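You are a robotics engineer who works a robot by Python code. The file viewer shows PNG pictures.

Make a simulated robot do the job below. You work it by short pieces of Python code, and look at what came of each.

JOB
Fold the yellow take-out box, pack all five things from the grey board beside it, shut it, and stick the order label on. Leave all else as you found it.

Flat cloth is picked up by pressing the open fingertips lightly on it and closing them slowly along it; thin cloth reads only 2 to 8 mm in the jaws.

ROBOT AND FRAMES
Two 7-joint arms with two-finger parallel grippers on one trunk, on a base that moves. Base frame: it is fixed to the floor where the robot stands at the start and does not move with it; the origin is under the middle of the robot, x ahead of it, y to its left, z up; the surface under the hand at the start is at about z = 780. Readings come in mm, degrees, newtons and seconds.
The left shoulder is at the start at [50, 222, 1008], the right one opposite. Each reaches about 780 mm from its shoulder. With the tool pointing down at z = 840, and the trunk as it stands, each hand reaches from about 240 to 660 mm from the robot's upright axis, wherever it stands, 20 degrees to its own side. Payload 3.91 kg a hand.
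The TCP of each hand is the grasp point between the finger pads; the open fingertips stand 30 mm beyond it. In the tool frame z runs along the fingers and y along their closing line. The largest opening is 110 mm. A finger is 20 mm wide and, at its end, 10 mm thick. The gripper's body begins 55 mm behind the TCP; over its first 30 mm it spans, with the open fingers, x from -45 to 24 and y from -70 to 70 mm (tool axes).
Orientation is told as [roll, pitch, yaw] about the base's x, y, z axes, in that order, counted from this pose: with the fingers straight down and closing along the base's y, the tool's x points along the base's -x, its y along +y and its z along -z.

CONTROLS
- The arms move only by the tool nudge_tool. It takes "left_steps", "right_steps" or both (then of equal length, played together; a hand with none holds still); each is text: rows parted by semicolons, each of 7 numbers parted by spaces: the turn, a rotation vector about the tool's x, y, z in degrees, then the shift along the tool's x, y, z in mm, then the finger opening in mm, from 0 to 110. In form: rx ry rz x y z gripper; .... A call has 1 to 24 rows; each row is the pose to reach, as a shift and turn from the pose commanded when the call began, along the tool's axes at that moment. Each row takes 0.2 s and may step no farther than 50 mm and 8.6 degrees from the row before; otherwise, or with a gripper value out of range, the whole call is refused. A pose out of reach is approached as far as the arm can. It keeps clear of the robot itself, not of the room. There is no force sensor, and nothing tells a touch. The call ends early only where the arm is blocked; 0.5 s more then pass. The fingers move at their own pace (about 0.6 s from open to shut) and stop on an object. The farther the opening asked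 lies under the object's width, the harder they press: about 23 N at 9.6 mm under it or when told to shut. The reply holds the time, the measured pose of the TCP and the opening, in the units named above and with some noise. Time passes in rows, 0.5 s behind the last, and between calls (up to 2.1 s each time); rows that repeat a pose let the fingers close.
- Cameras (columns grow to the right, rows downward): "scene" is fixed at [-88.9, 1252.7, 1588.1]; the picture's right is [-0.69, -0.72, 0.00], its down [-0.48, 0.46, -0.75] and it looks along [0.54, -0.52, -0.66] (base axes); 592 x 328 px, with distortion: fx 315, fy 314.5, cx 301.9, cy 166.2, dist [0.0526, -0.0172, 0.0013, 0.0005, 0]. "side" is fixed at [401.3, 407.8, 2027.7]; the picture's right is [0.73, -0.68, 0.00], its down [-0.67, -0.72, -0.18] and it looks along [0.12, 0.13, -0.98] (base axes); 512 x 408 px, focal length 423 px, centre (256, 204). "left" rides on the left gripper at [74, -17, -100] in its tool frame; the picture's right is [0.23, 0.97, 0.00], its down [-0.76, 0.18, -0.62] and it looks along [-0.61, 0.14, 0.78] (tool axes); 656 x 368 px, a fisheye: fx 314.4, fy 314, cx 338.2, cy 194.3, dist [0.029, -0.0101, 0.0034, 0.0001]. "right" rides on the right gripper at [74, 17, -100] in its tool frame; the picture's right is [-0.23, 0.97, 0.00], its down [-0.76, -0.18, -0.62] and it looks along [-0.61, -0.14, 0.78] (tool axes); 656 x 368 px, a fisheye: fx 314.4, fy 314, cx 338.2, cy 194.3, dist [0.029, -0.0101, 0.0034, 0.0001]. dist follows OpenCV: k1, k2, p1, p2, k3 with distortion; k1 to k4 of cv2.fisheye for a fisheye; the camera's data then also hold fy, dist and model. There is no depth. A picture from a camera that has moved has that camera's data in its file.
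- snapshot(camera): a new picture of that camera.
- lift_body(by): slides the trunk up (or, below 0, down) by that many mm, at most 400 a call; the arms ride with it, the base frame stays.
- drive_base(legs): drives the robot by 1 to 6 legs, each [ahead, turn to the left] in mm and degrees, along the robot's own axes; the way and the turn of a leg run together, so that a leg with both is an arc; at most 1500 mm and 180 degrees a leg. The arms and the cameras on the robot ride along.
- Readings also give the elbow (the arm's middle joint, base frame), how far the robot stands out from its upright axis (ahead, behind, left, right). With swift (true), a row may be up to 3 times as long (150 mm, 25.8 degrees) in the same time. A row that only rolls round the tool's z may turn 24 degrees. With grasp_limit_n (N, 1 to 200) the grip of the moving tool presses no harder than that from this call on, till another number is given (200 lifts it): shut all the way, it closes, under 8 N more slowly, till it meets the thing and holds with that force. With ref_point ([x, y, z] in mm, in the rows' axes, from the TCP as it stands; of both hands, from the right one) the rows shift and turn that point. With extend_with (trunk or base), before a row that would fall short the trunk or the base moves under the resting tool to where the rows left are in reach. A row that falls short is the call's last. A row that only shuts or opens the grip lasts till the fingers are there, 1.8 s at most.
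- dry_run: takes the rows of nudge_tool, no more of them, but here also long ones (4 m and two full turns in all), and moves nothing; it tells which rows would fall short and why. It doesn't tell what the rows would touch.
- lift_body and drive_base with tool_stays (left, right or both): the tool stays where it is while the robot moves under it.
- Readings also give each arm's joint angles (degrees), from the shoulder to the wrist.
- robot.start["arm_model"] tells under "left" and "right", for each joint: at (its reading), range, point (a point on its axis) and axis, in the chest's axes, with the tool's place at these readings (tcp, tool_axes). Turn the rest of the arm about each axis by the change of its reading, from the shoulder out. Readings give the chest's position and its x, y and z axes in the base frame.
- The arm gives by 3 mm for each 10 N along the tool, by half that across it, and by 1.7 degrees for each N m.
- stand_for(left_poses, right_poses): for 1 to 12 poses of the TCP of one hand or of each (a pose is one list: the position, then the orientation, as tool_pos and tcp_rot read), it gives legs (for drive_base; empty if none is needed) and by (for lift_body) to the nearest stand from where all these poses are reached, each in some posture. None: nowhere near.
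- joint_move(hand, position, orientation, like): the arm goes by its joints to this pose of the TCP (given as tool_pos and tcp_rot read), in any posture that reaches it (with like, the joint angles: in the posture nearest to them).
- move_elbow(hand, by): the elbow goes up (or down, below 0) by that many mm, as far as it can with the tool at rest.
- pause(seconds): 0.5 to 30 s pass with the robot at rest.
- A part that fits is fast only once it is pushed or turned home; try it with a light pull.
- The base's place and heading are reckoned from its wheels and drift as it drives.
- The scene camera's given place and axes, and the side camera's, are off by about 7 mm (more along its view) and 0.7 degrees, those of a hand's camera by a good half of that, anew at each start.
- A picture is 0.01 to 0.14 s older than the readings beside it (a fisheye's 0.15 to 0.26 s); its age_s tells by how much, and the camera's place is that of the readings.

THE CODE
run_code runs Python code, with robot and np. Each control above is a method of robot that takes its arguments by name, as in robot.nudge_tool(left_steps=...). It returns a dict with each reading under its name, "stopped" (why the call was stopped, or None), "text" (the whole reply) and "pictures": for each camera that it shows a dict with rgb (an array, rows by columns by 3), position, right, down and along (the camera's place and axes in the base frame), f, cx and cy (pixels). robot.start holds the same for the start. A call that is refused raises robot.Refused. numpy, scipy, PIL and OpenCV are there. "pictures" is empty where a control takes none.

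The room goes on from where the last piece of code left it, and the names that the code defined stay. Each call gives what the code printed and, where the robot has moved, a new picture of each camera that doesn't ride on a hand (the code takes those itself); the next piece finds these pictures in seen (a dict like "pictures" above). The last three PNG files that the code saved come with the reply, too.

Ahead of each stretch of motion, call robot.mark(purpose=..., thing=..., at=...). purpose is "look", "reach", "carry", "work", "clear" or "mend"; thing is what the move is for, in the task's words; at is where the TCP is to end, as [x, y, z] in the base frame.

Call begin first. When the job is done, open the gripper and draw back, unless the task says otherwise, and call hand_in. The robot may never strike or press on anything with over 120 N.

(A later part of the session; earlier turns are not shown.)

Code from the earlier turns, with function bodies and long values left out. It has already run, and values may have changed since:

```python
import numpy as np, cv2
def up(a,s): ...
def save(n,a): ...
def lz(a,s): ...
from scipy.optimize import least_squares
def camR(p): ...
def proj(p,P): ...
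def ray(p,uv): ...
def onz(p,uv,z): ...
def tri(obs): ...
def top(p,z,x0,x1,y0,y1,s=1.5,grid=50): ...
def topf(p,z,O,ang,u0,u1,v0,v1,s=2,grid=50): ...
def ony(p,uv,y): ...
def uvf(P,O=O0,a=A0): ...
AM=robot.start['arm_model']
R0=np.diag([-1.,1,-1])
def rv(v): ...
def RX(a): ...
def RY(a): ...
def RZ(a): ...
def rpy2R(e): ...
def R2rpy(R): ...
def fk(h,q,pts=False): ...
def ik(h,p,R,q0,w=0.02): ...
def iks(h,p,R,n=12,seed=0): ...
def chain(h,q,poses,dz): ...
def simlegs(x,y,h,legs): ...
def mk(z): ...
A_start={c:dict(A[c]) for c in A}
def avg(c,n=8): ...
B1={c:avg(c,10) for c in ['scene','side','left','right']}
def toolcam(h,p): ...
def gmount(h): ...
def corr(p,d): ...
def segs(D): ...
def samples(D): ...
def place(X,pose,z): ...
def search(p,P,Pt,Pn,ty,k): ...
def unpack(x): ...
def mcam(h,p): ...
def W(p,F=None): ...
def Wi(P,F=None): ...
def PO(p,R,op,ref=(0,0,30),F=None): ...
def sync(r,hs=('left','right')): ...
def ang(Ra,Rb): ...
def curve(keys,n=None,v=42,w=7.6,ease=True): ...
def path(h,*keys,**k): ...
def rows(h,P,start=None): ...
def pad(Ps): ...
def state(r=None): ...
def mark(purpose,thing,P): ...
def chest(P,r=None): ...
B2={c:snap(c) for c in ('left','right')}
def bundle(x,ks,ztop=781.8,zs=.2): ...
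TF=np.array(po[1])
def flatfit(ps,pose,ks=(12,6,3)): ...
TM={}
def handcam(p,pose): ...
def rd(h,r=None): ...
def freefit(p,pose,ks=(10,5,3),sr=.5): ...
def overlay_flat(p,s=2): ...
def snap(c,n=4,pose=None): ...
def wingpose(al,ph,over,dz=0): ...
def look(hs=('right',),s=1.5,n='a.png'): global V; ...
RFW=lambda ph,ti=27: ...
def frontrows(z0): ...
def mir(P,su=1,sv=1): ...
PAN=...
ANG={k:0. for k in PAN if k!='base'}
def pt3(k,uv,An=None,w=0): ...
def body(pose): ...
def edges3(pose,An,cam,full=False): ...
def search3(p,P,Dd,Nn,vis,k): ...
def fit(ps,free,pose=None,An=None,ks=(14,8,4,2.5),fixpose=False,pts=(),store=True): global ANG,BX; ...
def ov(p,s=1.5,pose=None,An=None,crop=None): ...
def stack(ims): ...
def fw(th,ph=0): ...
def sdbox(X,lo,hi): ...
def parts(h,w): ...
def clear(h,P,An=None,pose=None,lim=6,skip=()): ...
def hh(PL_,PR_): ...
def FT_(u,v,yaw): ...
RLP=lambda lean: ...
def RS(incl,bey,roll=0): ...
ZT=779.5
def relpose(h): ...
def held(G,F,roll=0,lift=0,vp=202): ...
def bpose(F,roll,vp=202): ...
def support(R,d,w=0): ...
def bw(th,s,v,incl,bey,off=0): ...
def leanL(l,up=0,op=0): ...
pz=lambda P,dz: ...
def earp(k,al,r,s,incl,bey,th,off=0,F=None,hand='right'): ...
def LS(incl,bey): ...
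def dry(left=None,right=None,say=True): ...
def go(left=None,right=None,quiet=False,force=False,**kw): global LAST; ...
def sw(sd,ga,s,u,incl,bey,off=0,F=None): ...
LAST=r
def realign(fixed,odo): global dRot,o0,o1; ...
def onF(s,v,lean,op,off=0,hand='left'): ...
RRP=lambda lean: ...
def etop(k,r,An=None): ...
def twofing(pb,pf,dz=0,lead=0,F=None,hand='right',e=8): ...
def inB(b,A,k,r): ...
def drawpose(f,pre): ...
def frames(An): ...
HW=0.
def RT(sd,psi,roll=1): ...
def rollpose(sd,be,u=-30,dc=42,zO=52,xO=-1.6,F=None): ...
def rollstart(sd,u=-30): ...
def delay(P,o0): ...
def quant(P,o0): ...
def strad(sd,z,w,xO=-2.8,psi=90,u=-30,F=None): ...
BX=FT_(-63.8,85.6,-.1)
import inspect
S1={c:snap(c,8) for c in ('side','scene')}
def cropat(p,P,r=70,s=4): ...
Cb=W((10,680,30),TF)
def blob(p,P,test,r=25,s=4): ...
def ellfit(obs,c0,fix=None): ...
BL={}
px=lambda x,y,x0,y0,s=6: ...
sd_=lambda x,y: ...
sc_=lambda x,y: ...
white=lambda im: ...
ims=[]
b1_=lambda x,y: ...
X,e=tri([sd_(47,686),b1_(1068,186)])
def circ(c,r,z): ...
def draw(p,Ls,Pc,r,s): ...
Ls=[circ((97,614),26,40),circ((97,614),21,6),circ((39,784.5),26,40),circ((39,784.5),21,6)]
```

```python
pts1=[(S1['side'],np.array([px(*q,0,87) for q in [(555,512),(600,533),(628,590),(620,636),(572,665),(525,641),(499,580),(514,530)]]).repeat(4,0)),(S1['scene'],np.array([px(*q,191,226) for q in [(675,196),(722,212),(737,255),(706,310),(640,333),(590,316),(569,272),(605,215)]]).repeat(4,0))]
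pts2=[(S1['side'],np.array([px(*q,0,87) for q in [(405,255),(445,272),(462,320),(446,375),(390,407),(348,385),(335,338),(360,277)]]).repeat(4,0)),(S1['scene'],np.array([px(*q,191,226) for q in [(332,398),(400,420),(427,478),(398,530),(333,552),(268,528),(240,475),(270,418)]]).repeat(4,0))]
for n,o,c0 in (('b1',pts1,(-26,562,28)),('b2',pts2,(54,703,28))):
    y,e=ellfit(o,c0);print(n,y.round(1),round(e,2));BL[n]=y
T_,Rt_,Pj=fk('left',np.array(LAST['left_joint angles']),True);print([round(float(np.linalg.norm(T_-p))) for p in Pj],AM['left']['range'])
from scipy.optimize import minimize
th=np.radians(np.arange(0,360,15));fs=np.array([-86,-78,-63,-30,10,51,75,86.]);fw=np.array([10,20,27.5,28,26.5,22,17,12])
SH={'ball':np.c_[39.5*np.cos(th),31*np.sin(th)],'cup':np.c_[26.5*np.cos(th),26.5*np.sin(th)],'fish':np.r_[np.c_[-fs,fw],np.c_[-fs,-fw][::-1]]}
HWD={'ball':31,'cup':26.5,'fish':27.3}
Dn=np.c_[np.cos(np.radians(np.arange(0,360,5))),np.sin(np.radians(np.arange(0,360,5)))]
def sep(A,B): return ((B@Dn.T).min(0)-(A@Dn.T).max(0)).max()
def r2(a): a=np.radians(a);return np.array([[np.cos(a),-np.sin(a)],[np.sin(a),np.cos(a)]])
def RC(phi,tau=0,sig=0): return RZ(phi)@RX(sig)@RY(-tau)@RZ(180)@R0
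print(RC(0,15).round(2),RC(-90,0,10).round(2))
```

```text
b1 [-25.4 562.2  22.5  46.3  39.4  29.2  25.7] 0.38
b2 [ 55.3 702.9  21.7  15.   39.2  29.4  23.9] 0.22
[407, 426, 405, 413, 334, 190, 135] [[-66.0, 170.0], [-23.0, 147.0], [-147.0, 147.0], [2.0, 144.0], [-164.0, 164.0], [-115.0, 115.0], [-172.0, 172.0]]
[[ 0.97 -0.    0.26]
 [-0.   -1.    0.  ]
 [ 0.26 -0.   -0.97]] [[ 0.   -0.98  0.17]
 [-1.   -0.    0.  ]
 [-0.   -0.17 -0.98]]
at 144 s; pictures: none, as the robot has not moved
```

```python
SH['ball']=np.c_[39.5*np.cos(th),30*np.sin(th)];HWD['ball']=30
KIND={'b1':'ball','b2':'ball','shito':'cup','red':'cup','fish':'fish'};TAU={'b1':0,'b2':7,'shito':7,'red':15,'fish':0};ZTIP={'b1':9,'b2':10,'shito':18,'red':21,'fish':8}
WB=[([-84,-130,0],[-80,130,86]),([-84,119.5,0],[84,130,87]),([-84,-130,0],[84,-119.5,87])]
def edgepts(lo,hi,n=7):
    o=[]
    for z in (lo[2],hi[2]):
        for t in np.linspace(0,1,n):
            o+=[[lo[0],lo[1]+t*(hi[1]-lo[1]),z],[hi[0],lo[1]+t*(hi[1]-lo[1]),z],[lo[0]+t*(hi[0]-lo[0]),lo[1],z],[lo[0]+t*(hi[0]-lo[0]),hi[1],z]]
    return np.array(o,float)
pp=parts('left',66);HB=edgepts(*map(np.array,pp['body']),13);HB=HB[HB[:,2]>-60];HA=np.r_[edgepts(*map(np.array,pp['body']),2),edgepts(*map(np.array,pp['cam']),2),np.c_[42*np.cos(th),42*np.sin(th),-100+0*th]]
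def lay(y,order,say=False):
    C=[];done=[]
    for i,n in enumerate(order):
        u,v,phi,sig=y[4*i:4*i+4];k=KIND[n];sig=sig if k=='ball' else 0;S=SH[k]@r2(phi).T+[u,v]
        C+=[(n+' side',119.5-abs(S[:,1]).max()-6),(n+' front',S[:,0].min()+80-5),(n+' back',80-S[:,0].max())]
        w=HWD[k]+3;R=RC(phi,TAU[n],sig);zc=ZTIP[n]+abs(np.sin(np.radians(sig)))*40;ref={'ball':15,'cup':17,'fish':15}[k];tcp=np.array([u,v,zc+13])-R@[0,0,ref]
        for s in (1,-1):
            Fg=np.array([[x,s*yy,z] for x in(-10,10) for yy,z in ((w,30),(w+10,30),(w+13.5,2),(w,2))])@R.T+tcp;Fh=np.r_[Fg,np.array([[x,s*(w+13.5),-45] for x in(-10,10)])@R.T+tcp]
            C+=[(n+' f/wall',min(119.5-abs(Fh[:,1]).max(),80-abs(Fh[:,0]).max()))]
            C+=[(n+' f/'+m,sep(Fg[:,:2],S2)) for m,S2 in done]
        C+=[(n+'/'+m,sep(S,S2)) for m,S2 in done]
        X=HA@R.T+tcp;C+=[(n+' lid',(80+.07*(X[:,2]-84)-X[:,0]).min())]
        X=HB@R.T+tcp;C+=[(n+' body',min(sdbox(X,np.array(a),np.array(b)).min() for a,b in WB)+2)]
        done.append((n,S))
    if say: print(sorted([(round(c,1),n) for n,c in C])[:14])
    return np.array([c for n,c in C])
def opt(order,y0):
    bd=[]
    for n in order: bd+=[(-60,60),(-100,100),(-125,-55) if n=='fish' else (-130,60),(-10,10)]
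    sc=np.tile([1,1,2,.5],5)
    s=minimize(lambda z:np.log(np.exp(-lay(z*sc,order)/1.2).sum())*1.2,np.array(y0)/sc,method='L-BFGS-B',bounds=[(a/k,b/k) for (a,b),k in zip(bd,sc)],options=dict(maxiter=60,eps=.05))
    return s.x*sc,s.fun
import time;t0=time.time();RES=[]
for order,y0 in [(['b1','b2','shito','red','fish'],[34,-68,-90,8, 34,14,-90,8, 27,86,-90,0, -35,84,-70,0, -36,-24,-90,0]),
                 (['b1','b2','shito','red','fish'],[34,68,-90,8, 34,-14,-90,8, 27,-84,-90,0, -35,-84,-70,0, -36,24,-90,0]),
                 (['b1','b2','shito','red','fish'],[34,-68,-90,8, 25,70,45,0, 27,5,-90,0, -40,84,-70,0, -36,-24,-90,0])]:
    y,f=opt(order,y0);print(order,round(f,1),y.reshape(-1,4).round().tolist());lay(y,order,True);RES.append((f,order,y))
print(time.time()-t0)
```

```text
['b1', 'b2', 'shito', 'red', 'fish'] 3.8 [[33.0, -68.0, -90.0, 8.0], [33.0, 13.0, -88.0, 8.0], [28.0, 79.0, -90.0, 0.0], [-39.0, 87.0, -90.0, 0.0], [-35.0, -26.0, -91.0, 0.0]]
[(np.float64(-2.4), 'red f/wall'), (np.float64(-2.2), 'red f/shito'), (np.float64(-2.2), 'shito lid'), (np.float64(-0.2), 'red side'), (np.float64(0.6), 'shito/b2'), (np.float64(0.8), 'fish/red'), (np.float64(1.1), 'fish side'), (np.float64(1.5), 'fish f/wall'), (np.float64(1.9), 'b2/b1'), (np.float64(2.2), 'b2 f/wall'), (np.float64(2.4), 'b1 f/wall'), (np.float64(3.0), 'b1 lid'), (np.float64(3.2), 'b2 lid'), (np.float64(3.3), 'fish f/b2')]
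['b1', 'b2', 'shito', 'red', 'fish'] 2.4 [[32.0, 69.0, -90.0, 8.0], [32.0, -14.0, -87.0, 8.0], [25.0, -87.0, -90.0, 0.0], [-31.0, -84.0, -47.0, 0.0], [-34.0, 28.0, -90.0, 0.0]]
[(np.float64(-0.7), 'fish side'), (np.float64(-0.6), 'fish/red'), (np.float64(-0.5), 'red f/wall'), (np.float64(0.5), 'shito lid'), (np.float64(0.5), 'shito side'), (np.float64(0.6), 'red f/shito'), (np.float64(2.3), 'fish f/wall'), (np.float64(2.7), 'fish f/b1'), (np.float64(2.9), 'b1 f/wall'), (np.float64(3.2), 'b2 f/wall'), (np.float64(3.2), 'fish f/b2'), (np.float64(3.3), 'red side'), (np.float64(3.5), 'red/shito'), (np.float64(3.7), 'b1 lid')]
['b1', 'b2', 'shito', 'red', 'fish'] 1.7 [[32.0, -71.0, -90.0, 9.0], [36.0, 65.0, 50.0, -10.0], [24.0, 0.0, -90.0, 0.0], [-36.0, 86.0, -90.0, 0.0], [-34.0, -26.0, -101.0, 0.0]]
[(np.float64(0.7), 'red side'), (np.float64(0.8), 'fish side'), (np.float64(0.8), 'fish/red'), (np.float64(1.1), 'red f/wall'), (np.float64(1.1), 'shito lid'), (np.float64(1.2), 'fish/shito'), (np.float64(1.6), 'fish f/wall'), (np.float64(1.9), 'red f/b2'), (np.float64(2.0), 'fish front'), (np.float64(2.1), 'fish f/b1'), (np.float64(2.4), 'b2 f/wall'), (np.float64(2.4), 'fish f/shito'), (np.float64(2.8), 'b1 f/wall'), (np.float64(2.8), 'shito/b2')]
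22.231514930725098
at 144 s; pictures: none, as the robot has not moved
```

```python
def lay(y,order,say=False):
    C=[];done=[]
    for i,n in enumerate(order):
        u,v,phi,sig=y[4*i:4*i+4];k=KIND[n];sig=sig if k!='cup' else 0;S=SH[k]@r2(phi).T+[u,v];S0=S@Dn.T
        C+=[(n+' side',119.5-abs(S[:,1]).max()-(5 if k=='cup' else 3)),(n+' front',S[:,0].min()+80-4),(n+' back',81-S[:,0].max())]
        w=HWD[k]+2.5;R=RC(phi,TAU[n],sig);zc=ZTIP[n]+abs(np.sin(np.radians(sig)))*25;ref={'ball':15,'cup':17,'fish':18}[k];tcp=np.array([u,v,zc+30-ref])-R@[0,0,ref]
        for s in (1,-1):
            Fg=np.array([[x,s*yy,z] for x in(-10,10) for yy,z in ((w,30),(w+10,30),(w+13.5,2),(w,2),(w+13.5,-45))])@R.T+tcp
            C+=[(n+' f/wall',min(119.5-abs(Fg[:,1]).max(),80-abs(Fg[:,0]).max())+1)];F0=(Fg[[0,1,2,3,5,6,7,8],:2]@Dn.T).max(0)
            C+=[(n+' f/'+m,(S2-F0).max()+2) for m,S2 in done]
        C+=[(n+'/'+m,(S2-S0.max(0)).max()) for m,S2 in done]
        X=HA@R.T+tcp;C+=[(n+' lid',(81+.07*(X[:,2]-84)-X[:,0]).min())]
        X=HB@R.T+tcp;C+=[(n+' body',np.maximum(X[:,2]-86,np.minimum(X[:,0]+80,119.5-abs(X[:,1]))).min()+2)]
        done.append((n,S0.min(0)))
    if say: print(sorted([(round(float(c),1),n) for n,c in C])[:12])
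    return np.array([c for n,c in C])
def opt(order,y0,it=45):
    bd=[]
    for n in order: bd+=[(-60,60),(-100,100),(-125,-55) if n=='fish' else (-130,60),(-10,10)]
    sc=np.tile([1,1,2.5,.5],5);z0=np.clip(y0,*np.array(bd).T)/sc
    s=minimize(lambda z:np.log(np.exp(-lay(z*sc,order)/1.2).sum())*1.2,z0,method='L-BFGS-B',bounds=[(a/k,b/k) for (a,b),k in zip(bd,sc)],options=dict(maxiter=it,eps=.05))
    return s.x*sc,s.fun
t0=time.time();RES=[]
for order,y0 in [(['fish','b1','b2','shito','red'],[38,-26,-90,10, -33,-70,0,0, -33,5,0,0, 25,86,-90,0, -40,80,-45,0]),
                 (['fish','b1','b2','shito','red'],[38,26,-90,10, -33,70,0,0, -33,-5,0,0, 20,-86,-90,0, -40,-80,-45,0]),
                 (['fish','shito','red','b1','b2'],[38,-26,-90,10, 15,86,-90,0, -45,70,0,0, -33,-70,0,0, -33,0,0,0]),
                 (['fish','b1','shito','b2','red'],[38,-26,-85,10, -33,-70,0,0, -38,0,-90,0, 30,75,50,-8, -42,70,-45,0]),
                 (['fish','b1','b2','shito','red'],[38,-26,-85,10, -33,-72,-90,0, -33,70,-90,0, -38,0,-90,0, 25,86,-90,0]),
                 (['b1','b2','shito','red','fish'],[32,-71,-90,9, 36,65,50,-10, 24,0,-90,0, -36,86,-90,0, -34,-26,-101,0]),
                 (['b1','shito','b2','red','fish'],[32,71,-90,9, 24,0,-90,0, 36,-65,50,-10, -36,-86,-90,0, -34,26,-90,0])]:
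    y,f=opt(order,y0);print(order,round(f,1),y.reshape(-1,4).round().tolist());lay(y,order,True);RES.append((f,order,y))
print(time.time()-t0)
```

```text
['fish', 'b1', 'b2', 'shito', 'red'] 1.1 [[37.0, -28.0, -90.0, 10.0], [-34.0, -73.0, -0.0, -0.0], [-30.0, 2.0, 2.0, -0.0], [23.0, 86.0, -90.0, 0.0], [-35.0, 69.0, -32.0, 0.0]]
[(1.2, 'b1 f/wall'), (1.4, 'red f/b2'), (1.5, 'b2 f/b1'), (1.6, 'red f/wall'), (1.9, 'red f/wall'), (2.0, 'shito/fish'), (2.1, 'fish side'), (2.1, 'shito side'), (2.7, 'fish f/wall'), (2.8, 'b1 front'), (3.0, 'red f/shito'), (3.1, 'b2/fish')]
['fish', 'b1', 'b2', 'shito', 'red'] 0.3 [[36.0, 28.0, -88.0, 10.0], [-32.0, 71.0, -0.0, 0.0], [-33.0, -6.0, 0.0, 0.0], [22.0, -86.0, -89.0, 0.0], [-33.0, -79.0, -34.0, 0.0]]
[(2.0, 'shito/fish'), (2.1, 'shito side'), (2.3, 'fish side'), (2.4, 'red f/wall'), (2.8, 'red/shito'), (3.0, 'b2 front'), (3.1, 'fish lid'), (3.2, 'b2/fish'), (3.2, 'fish f/wall'), (3.2, 'red f/b2'), (3.3, 'b1 f/wall'), (3.5, 'b2 f/b1')]
['fish', 'shito', 'red', 'b1', 'b2'] 0.4 [[37.0, -28.0, -90.0, 10.0], [14.0, 85.0, -90.0, 0.0], [-45.0, 76.0, -0.0, 0.0], [-34.0, -73.0, -0.0, -1.0], [-32.0, 3.0, -0.0, -0.0]]
[(2.0, 'b2 f/red'), (2.1, 'b1 f/wall'), (2.1, 'b2 f/b1'), (2.1, 'red f/wall'), (2.6, 'fish side'), (2.7, 'b1 front'), (2.7, 'shito side'), (2.8, 'shito/fish'), (2.9, 'b1/fish'), (3.1, 'fish f/wall'), (3.4, 'fish lid'), (4.4, 'b2/fish')]
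['fish', 'b1', 'shito', 'b2', 'red'] 4.6 [[39.0, -34.0, -90.0, 10.0], [-33.0, -70.0, -0.0, -0.0], [-38.0, -0.0, -90.0, 0.0], [29.0, 84.0, 48.0, -8.0], [-35.0, 70.0, -35.0, 0.0]]
[(-3.1, 'fish side'), (-2.9, 'b2/fish'), (-2.8, 'b2 side'), (-1.7, 'b2 f/wall'), (-1.4, 'b2 f/fish'), (0.6, 'red f/wall'), (0.6, 'shito f/wall'), (1.0, 'fish f/wall'), (1.0, 'red f/wall'), (1.3, 'fish lid'), (2.9, 'red/b2'), (3.3, 'red f/b2')]
['fish', 'b1', 'b2', 'shito', 'red'] 2.5 [[37.0, -28.0, -86.0, 10.0], [-34.0, -77.0, -90.0, -0.0], [-36.0, 56.0, -90.0, -4.0], [-35.0, -10.0, -93.0, 0.0], [27.0, 88.0, -89.0, 0.0]]
[(-0.3, 'red f/b2'), (-0.1, 'b2 f/wall'), (-0.1, 'red lid'), (0.3, 'red side'), (0.4, 'b1 side'), (0.4, 'shito/b2'), (0.5, 'shito/b1'), (1.3, 'b1 f/wall'), (1.4, 'b1 f/fish'), (1.7, 'fish lid'), (2.3, 'fish side'), (2.4, 'fish f/wall')]
['b1', 'b2', 'shito', 'red', 'fish'] 0.5 [[32.0, -72.0, -90.0, 9.0], [36.0, 66.0, 50.0, -10.0], [24.0, -2.0, -90.0, 0.0], [-36.0, 86.0, -90.0, 0.0], [-34.0, -28.0, -101.0, -0.0]]
[(1.8, 'red side'), (1.9, 'fish side'), (1.9, 'fish/red'), (2.0, 'shito lid'), (2.1, 'fish/shito'), (2.6, 'fish f/wall'), (2.9, 'fish front'), (3.0, 'red f/wall'), (3.4, 'red f/b2'), (4.1, 'b2 f/wall'), (4.2, 'fish f/shito'), (4.5, 'fish f/b1')]
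['b1', 'shito', 'b2', 'red', 'fish'] 1.2 [[32.0, 71.0, -90.0, 9.0], [24.0, -2.0, -90.0, 0.0], [38.0, -65.0, 50.0, -10.0], [-38.0, -86.0, -90.0, 0.0], [-35.0, 28.0, -87.0, -0.0]]
[(0.9, 'red f/wall'), (1.0, 'red f/b2'), (1.5, 'b2 f/wall'), (1.6, 'fish side'), (1.6, 'red side'), (2.0, 'fish/red'), (2.1, 'shito lid'), (2.3, 'b2 lid'), (2.3, 'fish f/wall'), (2.5, 'fish f/shito'), (3.1, 'fish/shito'), (4.8, 'b1 f/wall')]
19.777300119400024
at 144 s; pictures: none, as the robot has not moved
```

```python
P=[PO((-30,-125,18),RT('R',93),0),PO((-30,-125,20),RT('R',91),20),PO((-30,-124.5,22),RT('R',90),40),PO((-30,-124,30),RT('R',90),40),PO((-30,-124,45),RT('R',90),40)]
mark('clear','right side wall of the box',P[-1])
go(right=P)
look(('right','left'))
save('b.png',np.hstack([lz(V['left']['rgb'][100:330,530:656],4)]))
print(PAN['wR'][3] if len(PAN['wR'])>3 else '', PAN['wR'], PAN['tuck'], PAN['lid'])
```

```text
t 146.1 rows 5
l tip [-30.8 125.1  26.4] off [-0.3  1.2  4.9] rot [-0.6 -0.2 -0.1] op 9.1 q [124, 17, -128, 105, -61, 60, 71] elb [-129.  358.  383.]
r tip [ -28.6 -123.2   46.8] off [1.4 1.  1.8] rot [-0.4  0.  -0.4] op 40.0 q [109, 45, -107, 108, -78, 83, 58] elb [-202. -353.  298.]
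[(166.5, np.float64(-116.83844148847749)), (169.5, -129), (174, -139), (180.5, -149), (190, -159.5), (200.5, -169), (np.float64(233.66109436047432), np.float64(-190.51868197616804)), (np.float64(290.9513211315396), np.float64(-190.51868197616804)), (np.float64(317.60763761087867), np.float64(-116.83844148847749))] ('lid', (0, np.float64(-116.83844148847749)), (-1, 0, 0), [(166.5, np.float64(-116.83844148847749)), (169.5, -129), (174, -139), (180.5, -149), (190, -159.5), (200.5, -169), (np.float64(233.66109436047432), np.float64(-190.51868197616804)), (np.float64(290.9513211315396), np.float64(-190.51868197616804)), (np.float64(317.60763761087867), np.float64(-116.83844148847749))], [2, 3, 4, 5, 6, 7]) ('lid', (np.float64(323.4785319143733), 0), (0, -1, 0), [(np.float64(323.4785319143733), np.float64(-112.02656967924547)), (np.float64(385.1859385047857), np.float64(-112.02656967924547)), (np.float64(396.1859385047857), np.float64(-107.02656967924547)), (np.float64(401.1859385047857), np.float64(-96.02656967924547)), (np.float64(401.1859385047857), np.float64(96.02656967924547)), (np.float64(396.1859385047857), np.float64(107.02656967924547)), (np.float64(385.1859385047857), np.float64(112.02656967924547)), (np.float64(323.4785319143733), np.float64(112.02656967924547))], [0, 3, 6]) ('B', (np.float64(164.12836758448384), 0), (0, -1, 0), [(np.float64(164.12836758448384), np.float64(-116.83844148847749)), (np.float64(323.4785319143733), np.float64(-116.83844148847749)), (np.float64(323.4785319143733), np.float64(116.83844148847749)), (np.float64(164.12836758448384), np.float64(116.83844148847749))], [])
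at 146 s; pictures: scene, side, a.png, b.png
```

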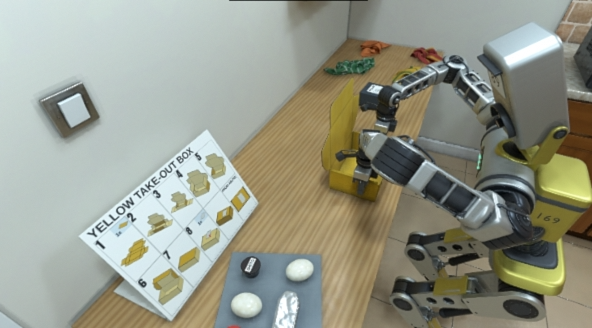

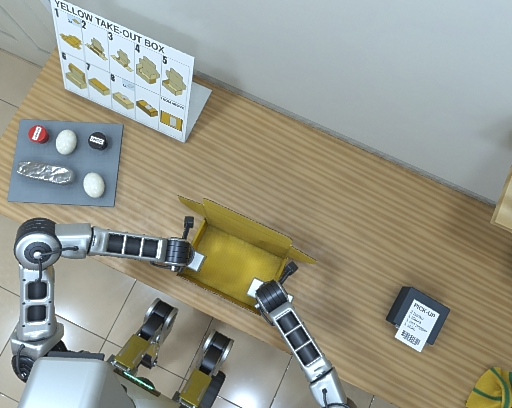

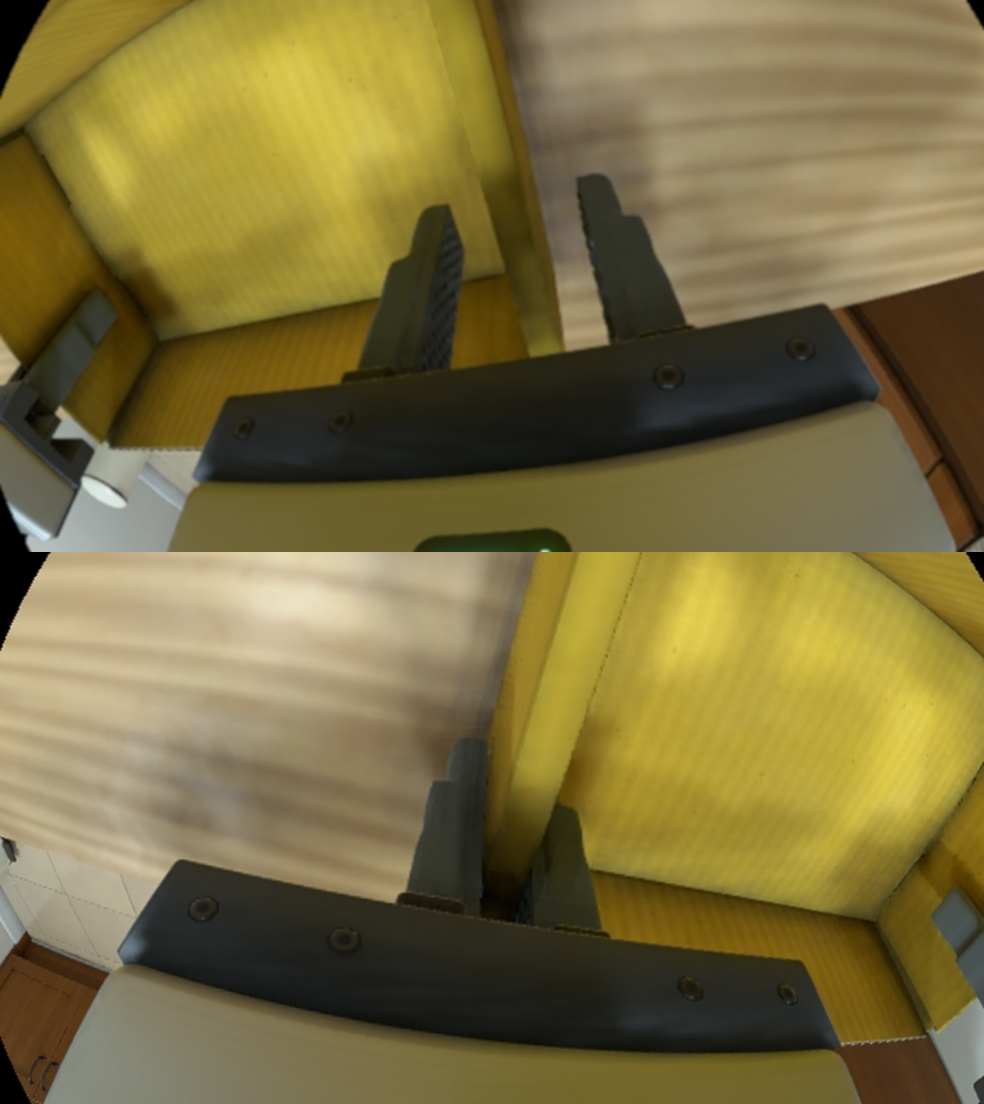

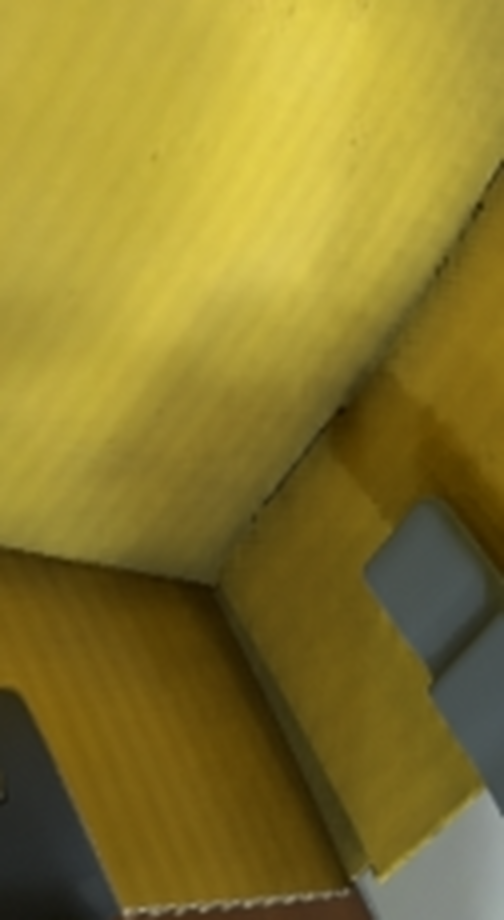

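```python
ANG.update(F=89,B=89,eFR=89,eBR=89,SR=90,rR=90,IR=90.5,lid=-4,wR=0,wL=0)
def G(p,phi,tau=0,sig=0,op=0,ref=30,F=None): return PO(p,RC(phi,tau,sig),op,ref=(0,0,ref),F=F)
def wingfr(sd,th_,al,An=None):
    "hinge point at s=0, e_s, e_r, outer normal of a wing, box frame"
    A=dict(An or ANG);A['lid']=180-al-A['B'];A['w'+sd]=th_;sg=1 if sd=='L' else -1
    p=lambda s,r:pt3('w'+sd,(164.13+s,sg*(116.84+r)),A);o=p(0,0);es=p(1,0)-o;er=p(0,1)-o;n=np.cross(es,er)*-sg
    return o,es,er,n
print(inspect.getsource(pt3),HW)
print([x.round(2) for x in wingfr('R',0,95)],[x.round(2) for x in wingfr('L',90,90)])
```

```text
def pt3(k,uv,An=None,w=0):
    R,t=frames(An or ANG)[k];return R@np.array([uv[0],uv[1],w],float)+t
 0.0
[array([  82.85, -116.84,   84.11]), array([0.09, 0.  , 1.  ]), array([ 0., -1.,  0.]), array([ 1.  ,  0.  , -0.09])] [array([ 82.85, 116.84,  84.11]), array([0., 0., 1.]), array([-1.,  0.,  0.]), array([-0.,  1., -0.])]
at 146 s; pictures: none, as the robot has not moved
```

```python
def stick(sd,th_,al,s=105,e=22,be=50,incl=18,off=0,r=None):
    "closed fingers as a stick behind a lid wing"
    sg=1 if sd=='L' else -1;R=LS(incl,-be) if sd=='L' else RS(incl,-be);o,es,er,n=wingfr(sd,th_,al)
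    y=R[:,1]*np.sign(R[:,1]@[-1,-sg,0]);a=R[:,2]
    if r is None and th_<be:
        ah=np.r_[a[:2],0];ah/=np.linalg.norm(ah);c=o+s*es+73.7*er+1.4*n+e*ah;return PO(c-(10+off)*y,R,0)
    c=o+s*es+(73.7-e if r is None else r)*er+1.4*n
    cs=[x*R[:,0]+yy*R[:,1] for x in(-9.5,9.5) for yy in (-9.5,9.5)];k=min(cs,key=lambda q:q@n);k=np.mean([q for q in cs if q@n<k@n+1.5],0)
    return PO(c-k+off*n,R,0)
Rw=stick('R',0,95,off=24);print(Wi(Rw[0]+Rw[1]@[0,0,30]).round())
PRr=path('right',PO((-30,-128,104),RT('R',88),40),PO((-15,-185,140),RS(68,-75)@RZ(8),25),PO((55,-228,176),RS(38,-56),0),Rw)
IT={'fish':(-50.5,705,-75),'b1':(-25.5,562,45),'b2':(55,703,15),'shito':(97,614,20),'red':(39,784.5,45)}
Gf=G((*IT['fish'][:2],70),-75,0,4,80,F=TF)
PLl=[PO((-30,123.5,26),RT('L',90),9),PO((-30,123.8,28),RT('L',90),36)]
PLl+=curve([PLl[-1],G((-32,128,104),-2,0,0,40),G((-30,330,135),-35,0,1,70),G((-48,670,112),-70,0,4,80,F=TF),Gf])
print(len(PLl),len(PRr));dry(PLl,PRr)
for h,P in (('left',PLl),('right',PRr)):
    for i,p in enumerate(P):
        c=clear(h,p,lim=12)
        if c: print(h,i,c)
```

```text
[ 132. -202.  189.]
19 16
dry 19 every row is in reach
left 0 ['f+tip/IL 0', 'f+/rL 0', 'f-tip/SL -0', 'f-/rL -0']
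at 146 s; pictures: scene, side
```

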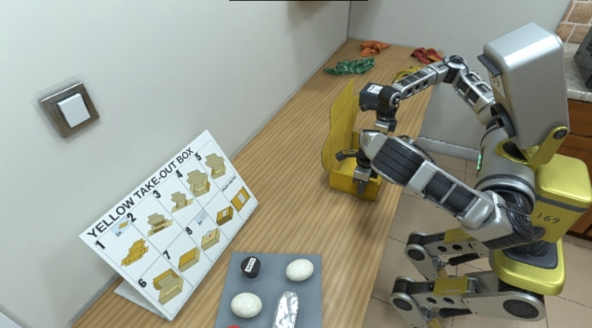

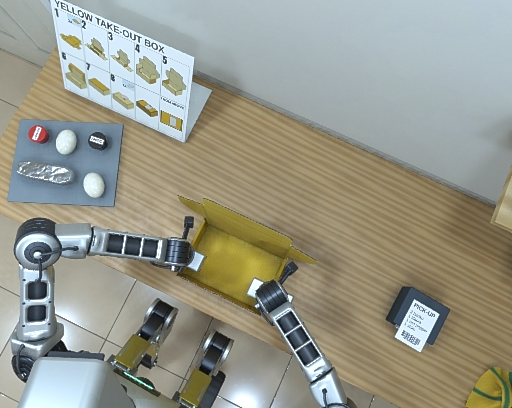

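```python
PLl[0]=PO((-30,123.5,26),RT('L',90),20)
mark('reach','foil-wrapped fish on the grey board',Gf)
go(PLl,quant(PRr,40))
look(('left','right'))
```

```text
t 150.9 rows 19
l tip [ 14.6 621.7  67.8] off [ 0.8  2.  -2.2] rot [-0.5 -0.1  0.1] op 79.6 q [126, 76, -125, 72, -83, 89, -79] elb [-287.  578.  267.]
r tip [ 133.  -201.6  187.9] off [ 0.9  1.  -0.7] rot [-0.1  0.1 -0.1] op 0.0 q [95, 71, -91, 96, -50, 28, -40] elb [-303. -425.  237.]
at 151 s; pictures: scene, side, a.png
```

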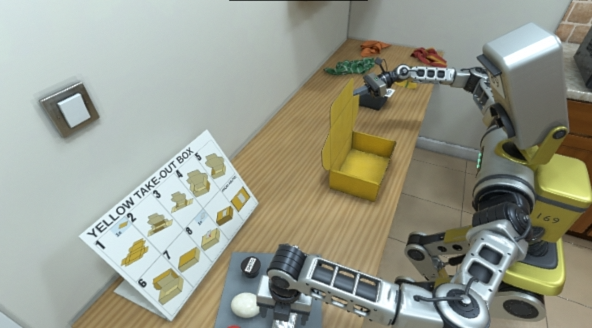

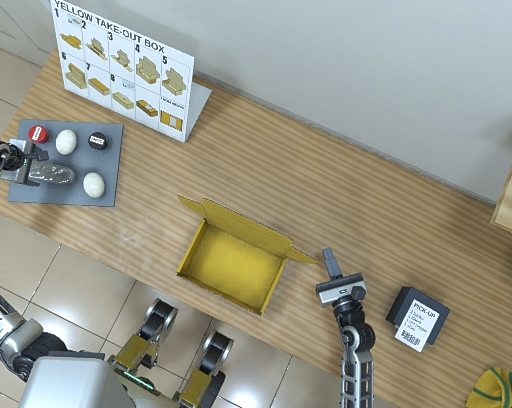

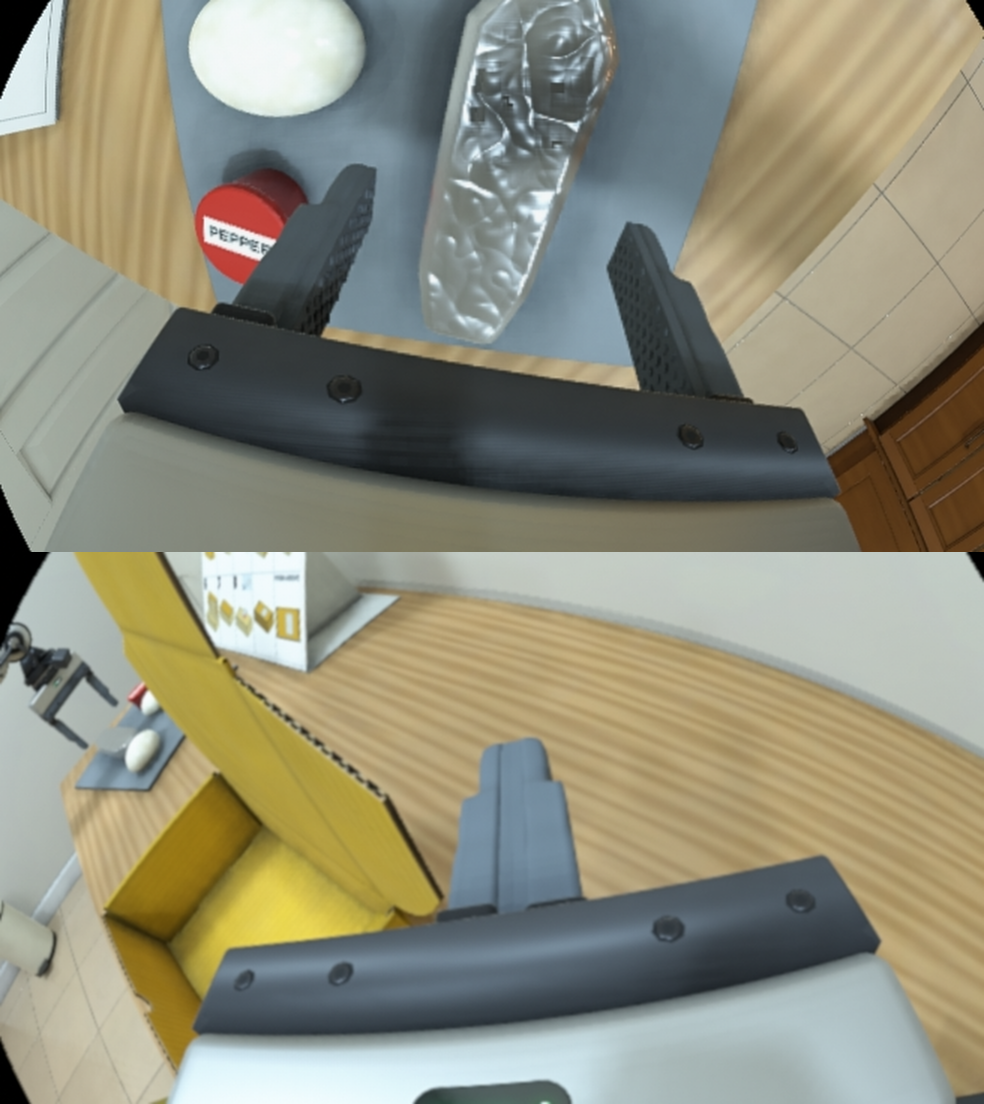

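```python
Lf=V['left'];S2=V
l_=lambda x,y:(Lf,px(x,y,0,0,1.5))
print('board edges L', [Wi(onz(*l_(*q),ZT+5.4)[0],TF)[:2].round(1) for q in ((163,5),(180,170),(212,298),(330,329),(630,367),(695,215),(757,5))])
print('board corners side',[Wi(onz(*sd_(*q),ZT+5.4)[0],TF)[:2].round(1) for q in ((121,193),(740,224),(686,714),(47,686))])
X,e=tri([sd_(224,279),l_(245,235)]);print('red top',Wi(X,TF).round(1),e)
for z in (12,20,28): print(z,[Wi(onz(*l_(*q),ZT+z)[0],TF)[:2].round().tolist() for q in ((468,15),(438,150),(419,275),(424,322),(490,343),(520,305),(570,190),(618,60),(612,5))])
o=[(Lf,np.array([px(*q,0,0,1.5) for q in [(190,45),(205,5),(205,88),(235,108),(275,117),(320,108),(352,83),(367,45),(350,3)]]).repeat(4,0))]
y,e=ellfit(pts2+o,(55,703,24));print(y.round(1),e)
t1=topf(Lf,ZT+20,TF,TF[2],-130,130,600,850,3);t2=topf(S1['side'],ZT+20,TF,TF[2],-130,130,600,850,3)
save('a.png',np.hstack([t1,t2]))
po,A2=fit([V['side'],V['scene'],V['right']],['B','F','lid','wL','wR','tuck'],store=False)
po2,A3=fit([V['side'],V['scene']],['B','F','lid','wL','wR','tuck'],store=False)
print(Wi([*po[:2],ZT]),Wi([*po2[:2],ZT]))
save('b.png',stack([ov(V['right'],1.5,po,A2),ov(V['side'],4,po,A2,crop=(150,180,380,350))]))
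```

```text
board edges L [array([134.7, 711.4]), array([104.7, 794.2]), array([ 72.2, 875.2]), array([ -7.6, 852.7]), array([-173. ,  783.3]), array([-138. ,  687.1]), array([-100.4,  594.8])]
board corners side [array([ 59.8, 878.5]), array([182.1, 583. ]), array([-54.3, 484.1]), array([-178.2,  777.1])]
red top [ 39.2 779.7  45.9] [array([ 0.4, -0. ]), array([0.3, 1.7])]
12 [[-7.0, 662.0], [-21.0, 719.0], [-40.0, 783.0], [-54.0, 810.0], [-91.0, 804.0], [-92.0, 772.0], [-79.0, 706.0], [-65.0, 649.0], [-51.0, 631.0]]
20 [[-7.0, 661.0], [-21.0, 715.0], [-39.0, 777.0], [-53.0, 803.0], [-88.0, 797.0], [-89.0, 767.0], [-77.0, 703.0], [-63.0, 648.0], [-50.0, 632.0]]
28 [[-8.0, 661.0], [-21.0, 712.0], [-39.0, 771.0], [-51.0, 795.0], [-86.0, 790.0], [-86.0, 761.0], [-74.0, 701.0], [-61.0, 648.0], [-49.0, 632.0]]
[ 56.  703.2  22.   15.5  38.8  27.9  31.8] 1.0957957051854672
['si', 'sc', 'ri'] [178, 187, 133] T [-61.1  85.8] 0.23 [] {'B': (94.1, 64), 'F': (85.3, 50), 'lid': (-12.7, 50), 'wL': (-1.1, 46), 'wR': (0.1, 43), 'tuck': (5.2, 112)} med 0.65
['si', 'sc'] [175, 196] T [-60.5  84.2] 0.4 [] {'B': (94.5, 44), 'F': (85.2, 40), 'lid': (-13.3, 29), 'wL': (-1.5, 38), 'wR': (-3.7, 35), 'tuck': (6.0, 89)} med 0.62
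[1.48028716 0.79925344 0.        ] [ 2.09265881 -0.80457749  0.        ]
at 151 s; pictures: a.png, b.png
```

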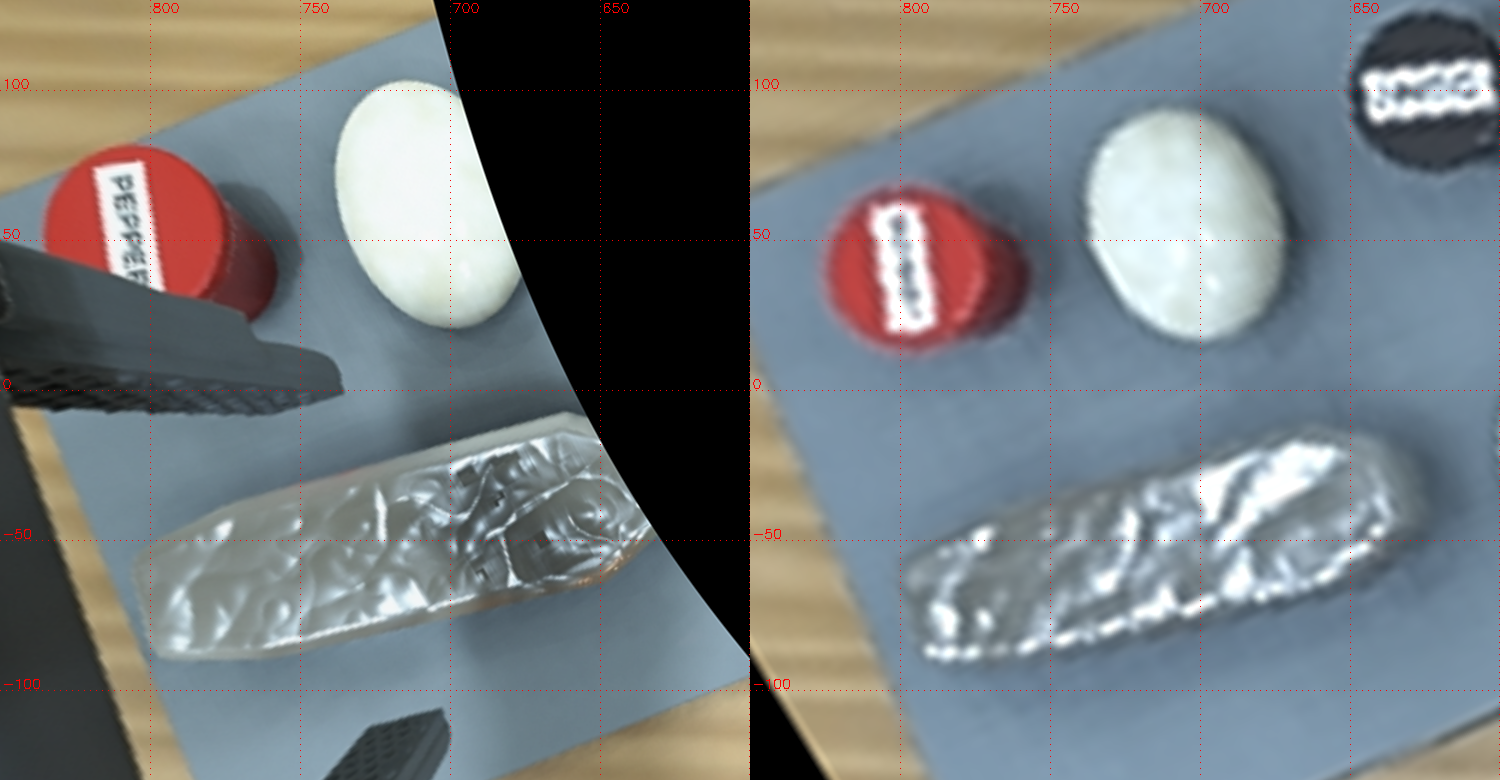

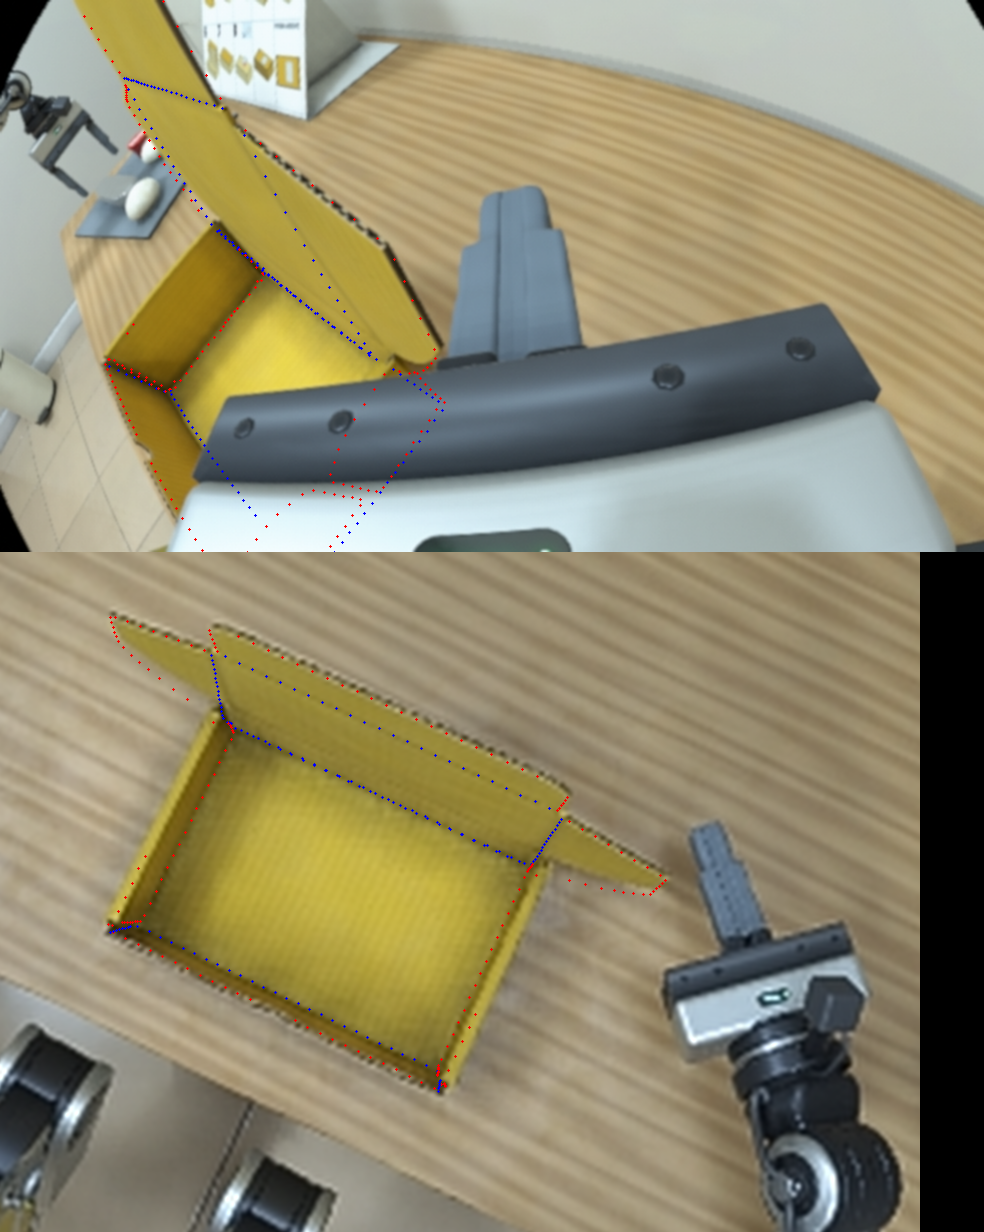

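```python
def edgefind(p,A,B,n=40,k=7,fn=lambda c:c[...,2]-c[...,0]):
    P=np.linspace(A,B,n);U=proj(p,P);U2=proj(p,P+(B-A)/np.linalg.norm(B-A));t=U2-U;t/=np.linalg.norm(t,axis=1,keepdims=True);nn=np.c_[-t[:,1],t[:,0]];out=[]
    I=fn(p['rgb'].astype(np.float32));ss=np.arange(-k,k+.01,.25)
    for u,m in zip(U,nn):
        q=(u+ss[:,None]*m).astype(np.float32)
        if q.min()<1 or q[:,0].max()>I.shape[1]-2 or q[:,1].max()>I.shape[0]-2: continue
        v=cv2.remap(I,q[None,:,0],q[None,:,1],cv2.INTER_LINEAR)[0];a,b=v[:4].mean(),v[-4:].mean()
        if min(a,b)<-25 and max(a,b)>12:
            j=np.argmin(abs(v-(a+b)/2)[4:-4])+4;out.append(q[j])
    return np.array(out).reshape(-1,2)
BC=np.array([[59.8,878.5],[182.1,583],[-54.3,484.1],[-178.2,777.1]])
def boardfit(p,k,z0=6,fixz=None,dimfix=None):
    E=[edgefind(p,W((*BC[i],z0),TF),W((*BC[(i+1)%4],z0),TF),60,k) for i in range(4)]
    def f(y):
        o=[];Rm=r2(y[2])
        for i,e in enumerate(E):
            if len(e):
                X=(np.array([Wi(x,TF)[:2] for x in onz(p,e,ZT+(y[3] if fixz is None else fixz))])-y[:2])@Rm;w,l=(y[4:6] if dimfix is None else dimfix)
                o.append([X[:,0]-w/2,X[:,1]+l/2,X[:,0]+w/2,X[:,1]-l/2][i])
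        return np.concatenate(o+[.01*(y-[2,680,22.7,6,257,319])])
    s=least_squares(f,[2,680,22.7,6,257,319],loss='soft_l1');print(p['name'],[len(e) for e in E],s.x.round(1),np.median(abs(s.fun)).round(2));return s.x
yb=boardfit(S1['side'],4,fixz=6);boardfit(S1['scene'],4,fixz=6)
boardfit(Lf,12,dimfix=yb[4:6]);boardfit(Lf,12,fixz=6)
print(Wi(Lf['position'],TF).round(1),TM['left'][0])
save('a.png',lz(V['right']['rgb'][70:175,35:140],8))
```

```text
side [58, 59, 57, 59] [  1.6 680.7  22.4   6.  260.2 320.5] 0.17
scene [37, 59, 36, 0] [  1.9 681.   22.4   6.  259.6 318.5] 0.18
left [18, 0, 24, 22] [  5.8 681.4  22.2   7.2 257.  319. ] 0.11
left [18, 0, 24, 22] [  5.5 683.   22.2   6.  261.9 319.7] 0.11
[-25.  640.5 200.5] [  71.54540847  -15.64836136 -101.31393229]
at 151 s; pictures: a.png
```

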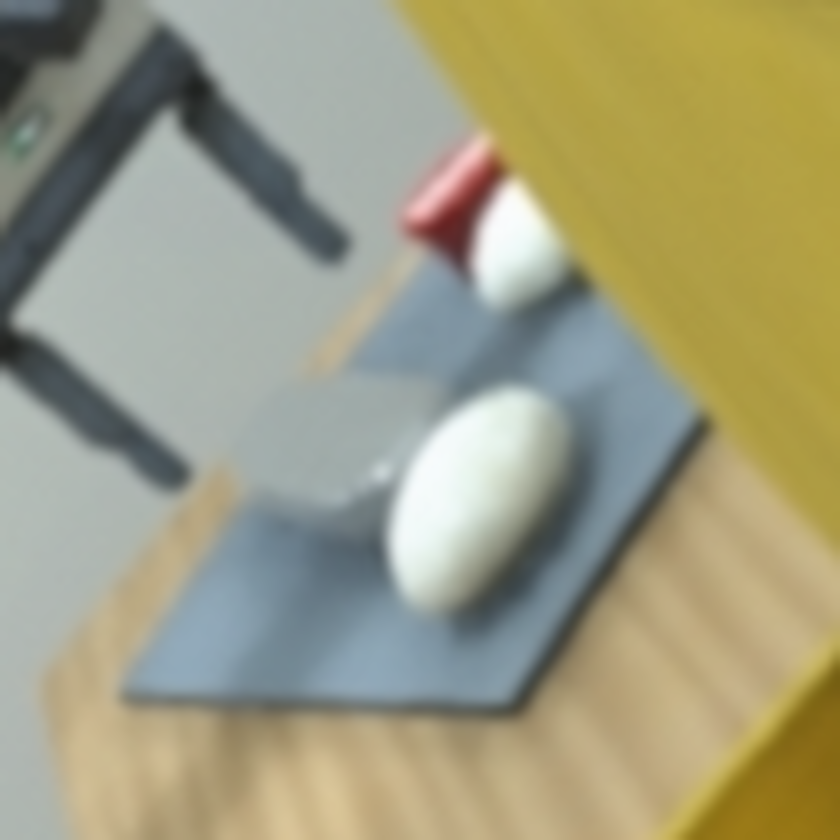

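```python
BX[:2]=W((-2.5,0.3,0))[:2];ANG.update(F=87.5,B=90,lid=-6,wL=-1,wR=0,tuck=1)
Pg=G((-47.5,702.5,14),-76,0,4,80,F=TF)
mark('reach','foil-wrapped fish',Pg)
go(path('left',Pg,n=3)+[Pg,(Pg[0],Pg[1],0)],grasp_limit_n=14)
print(Wi(rd('left')[0]+rd('left')[1]@[0,0,30],TF).round(1))
look(('left','right'))
save('b.png',lz(V['right']['rgb'][70:175,35:140],8))
```

```text
t 153.6 rows 5
l tip [ 18.4 617.   10.6] off [-0.6  0.1 -3.4] rot [-0.6  0.4  0.1] op 52.3 q [113, 77, -119, 72, -83, 82, -79] elb [-279.  578.  252.]
r tip [ 135.6 -202.1  187.9] off [ 0.9  0.7 -0.7] rot [-0.1  0.1 -0.1] op 0.0 q [95, 71, -91, 96, -50, 28, -40] elb [-300. -425.  239.]
[-48.3 702.3  10.6]
at 154 s; pictures: scene, side, a.png, b.png
```

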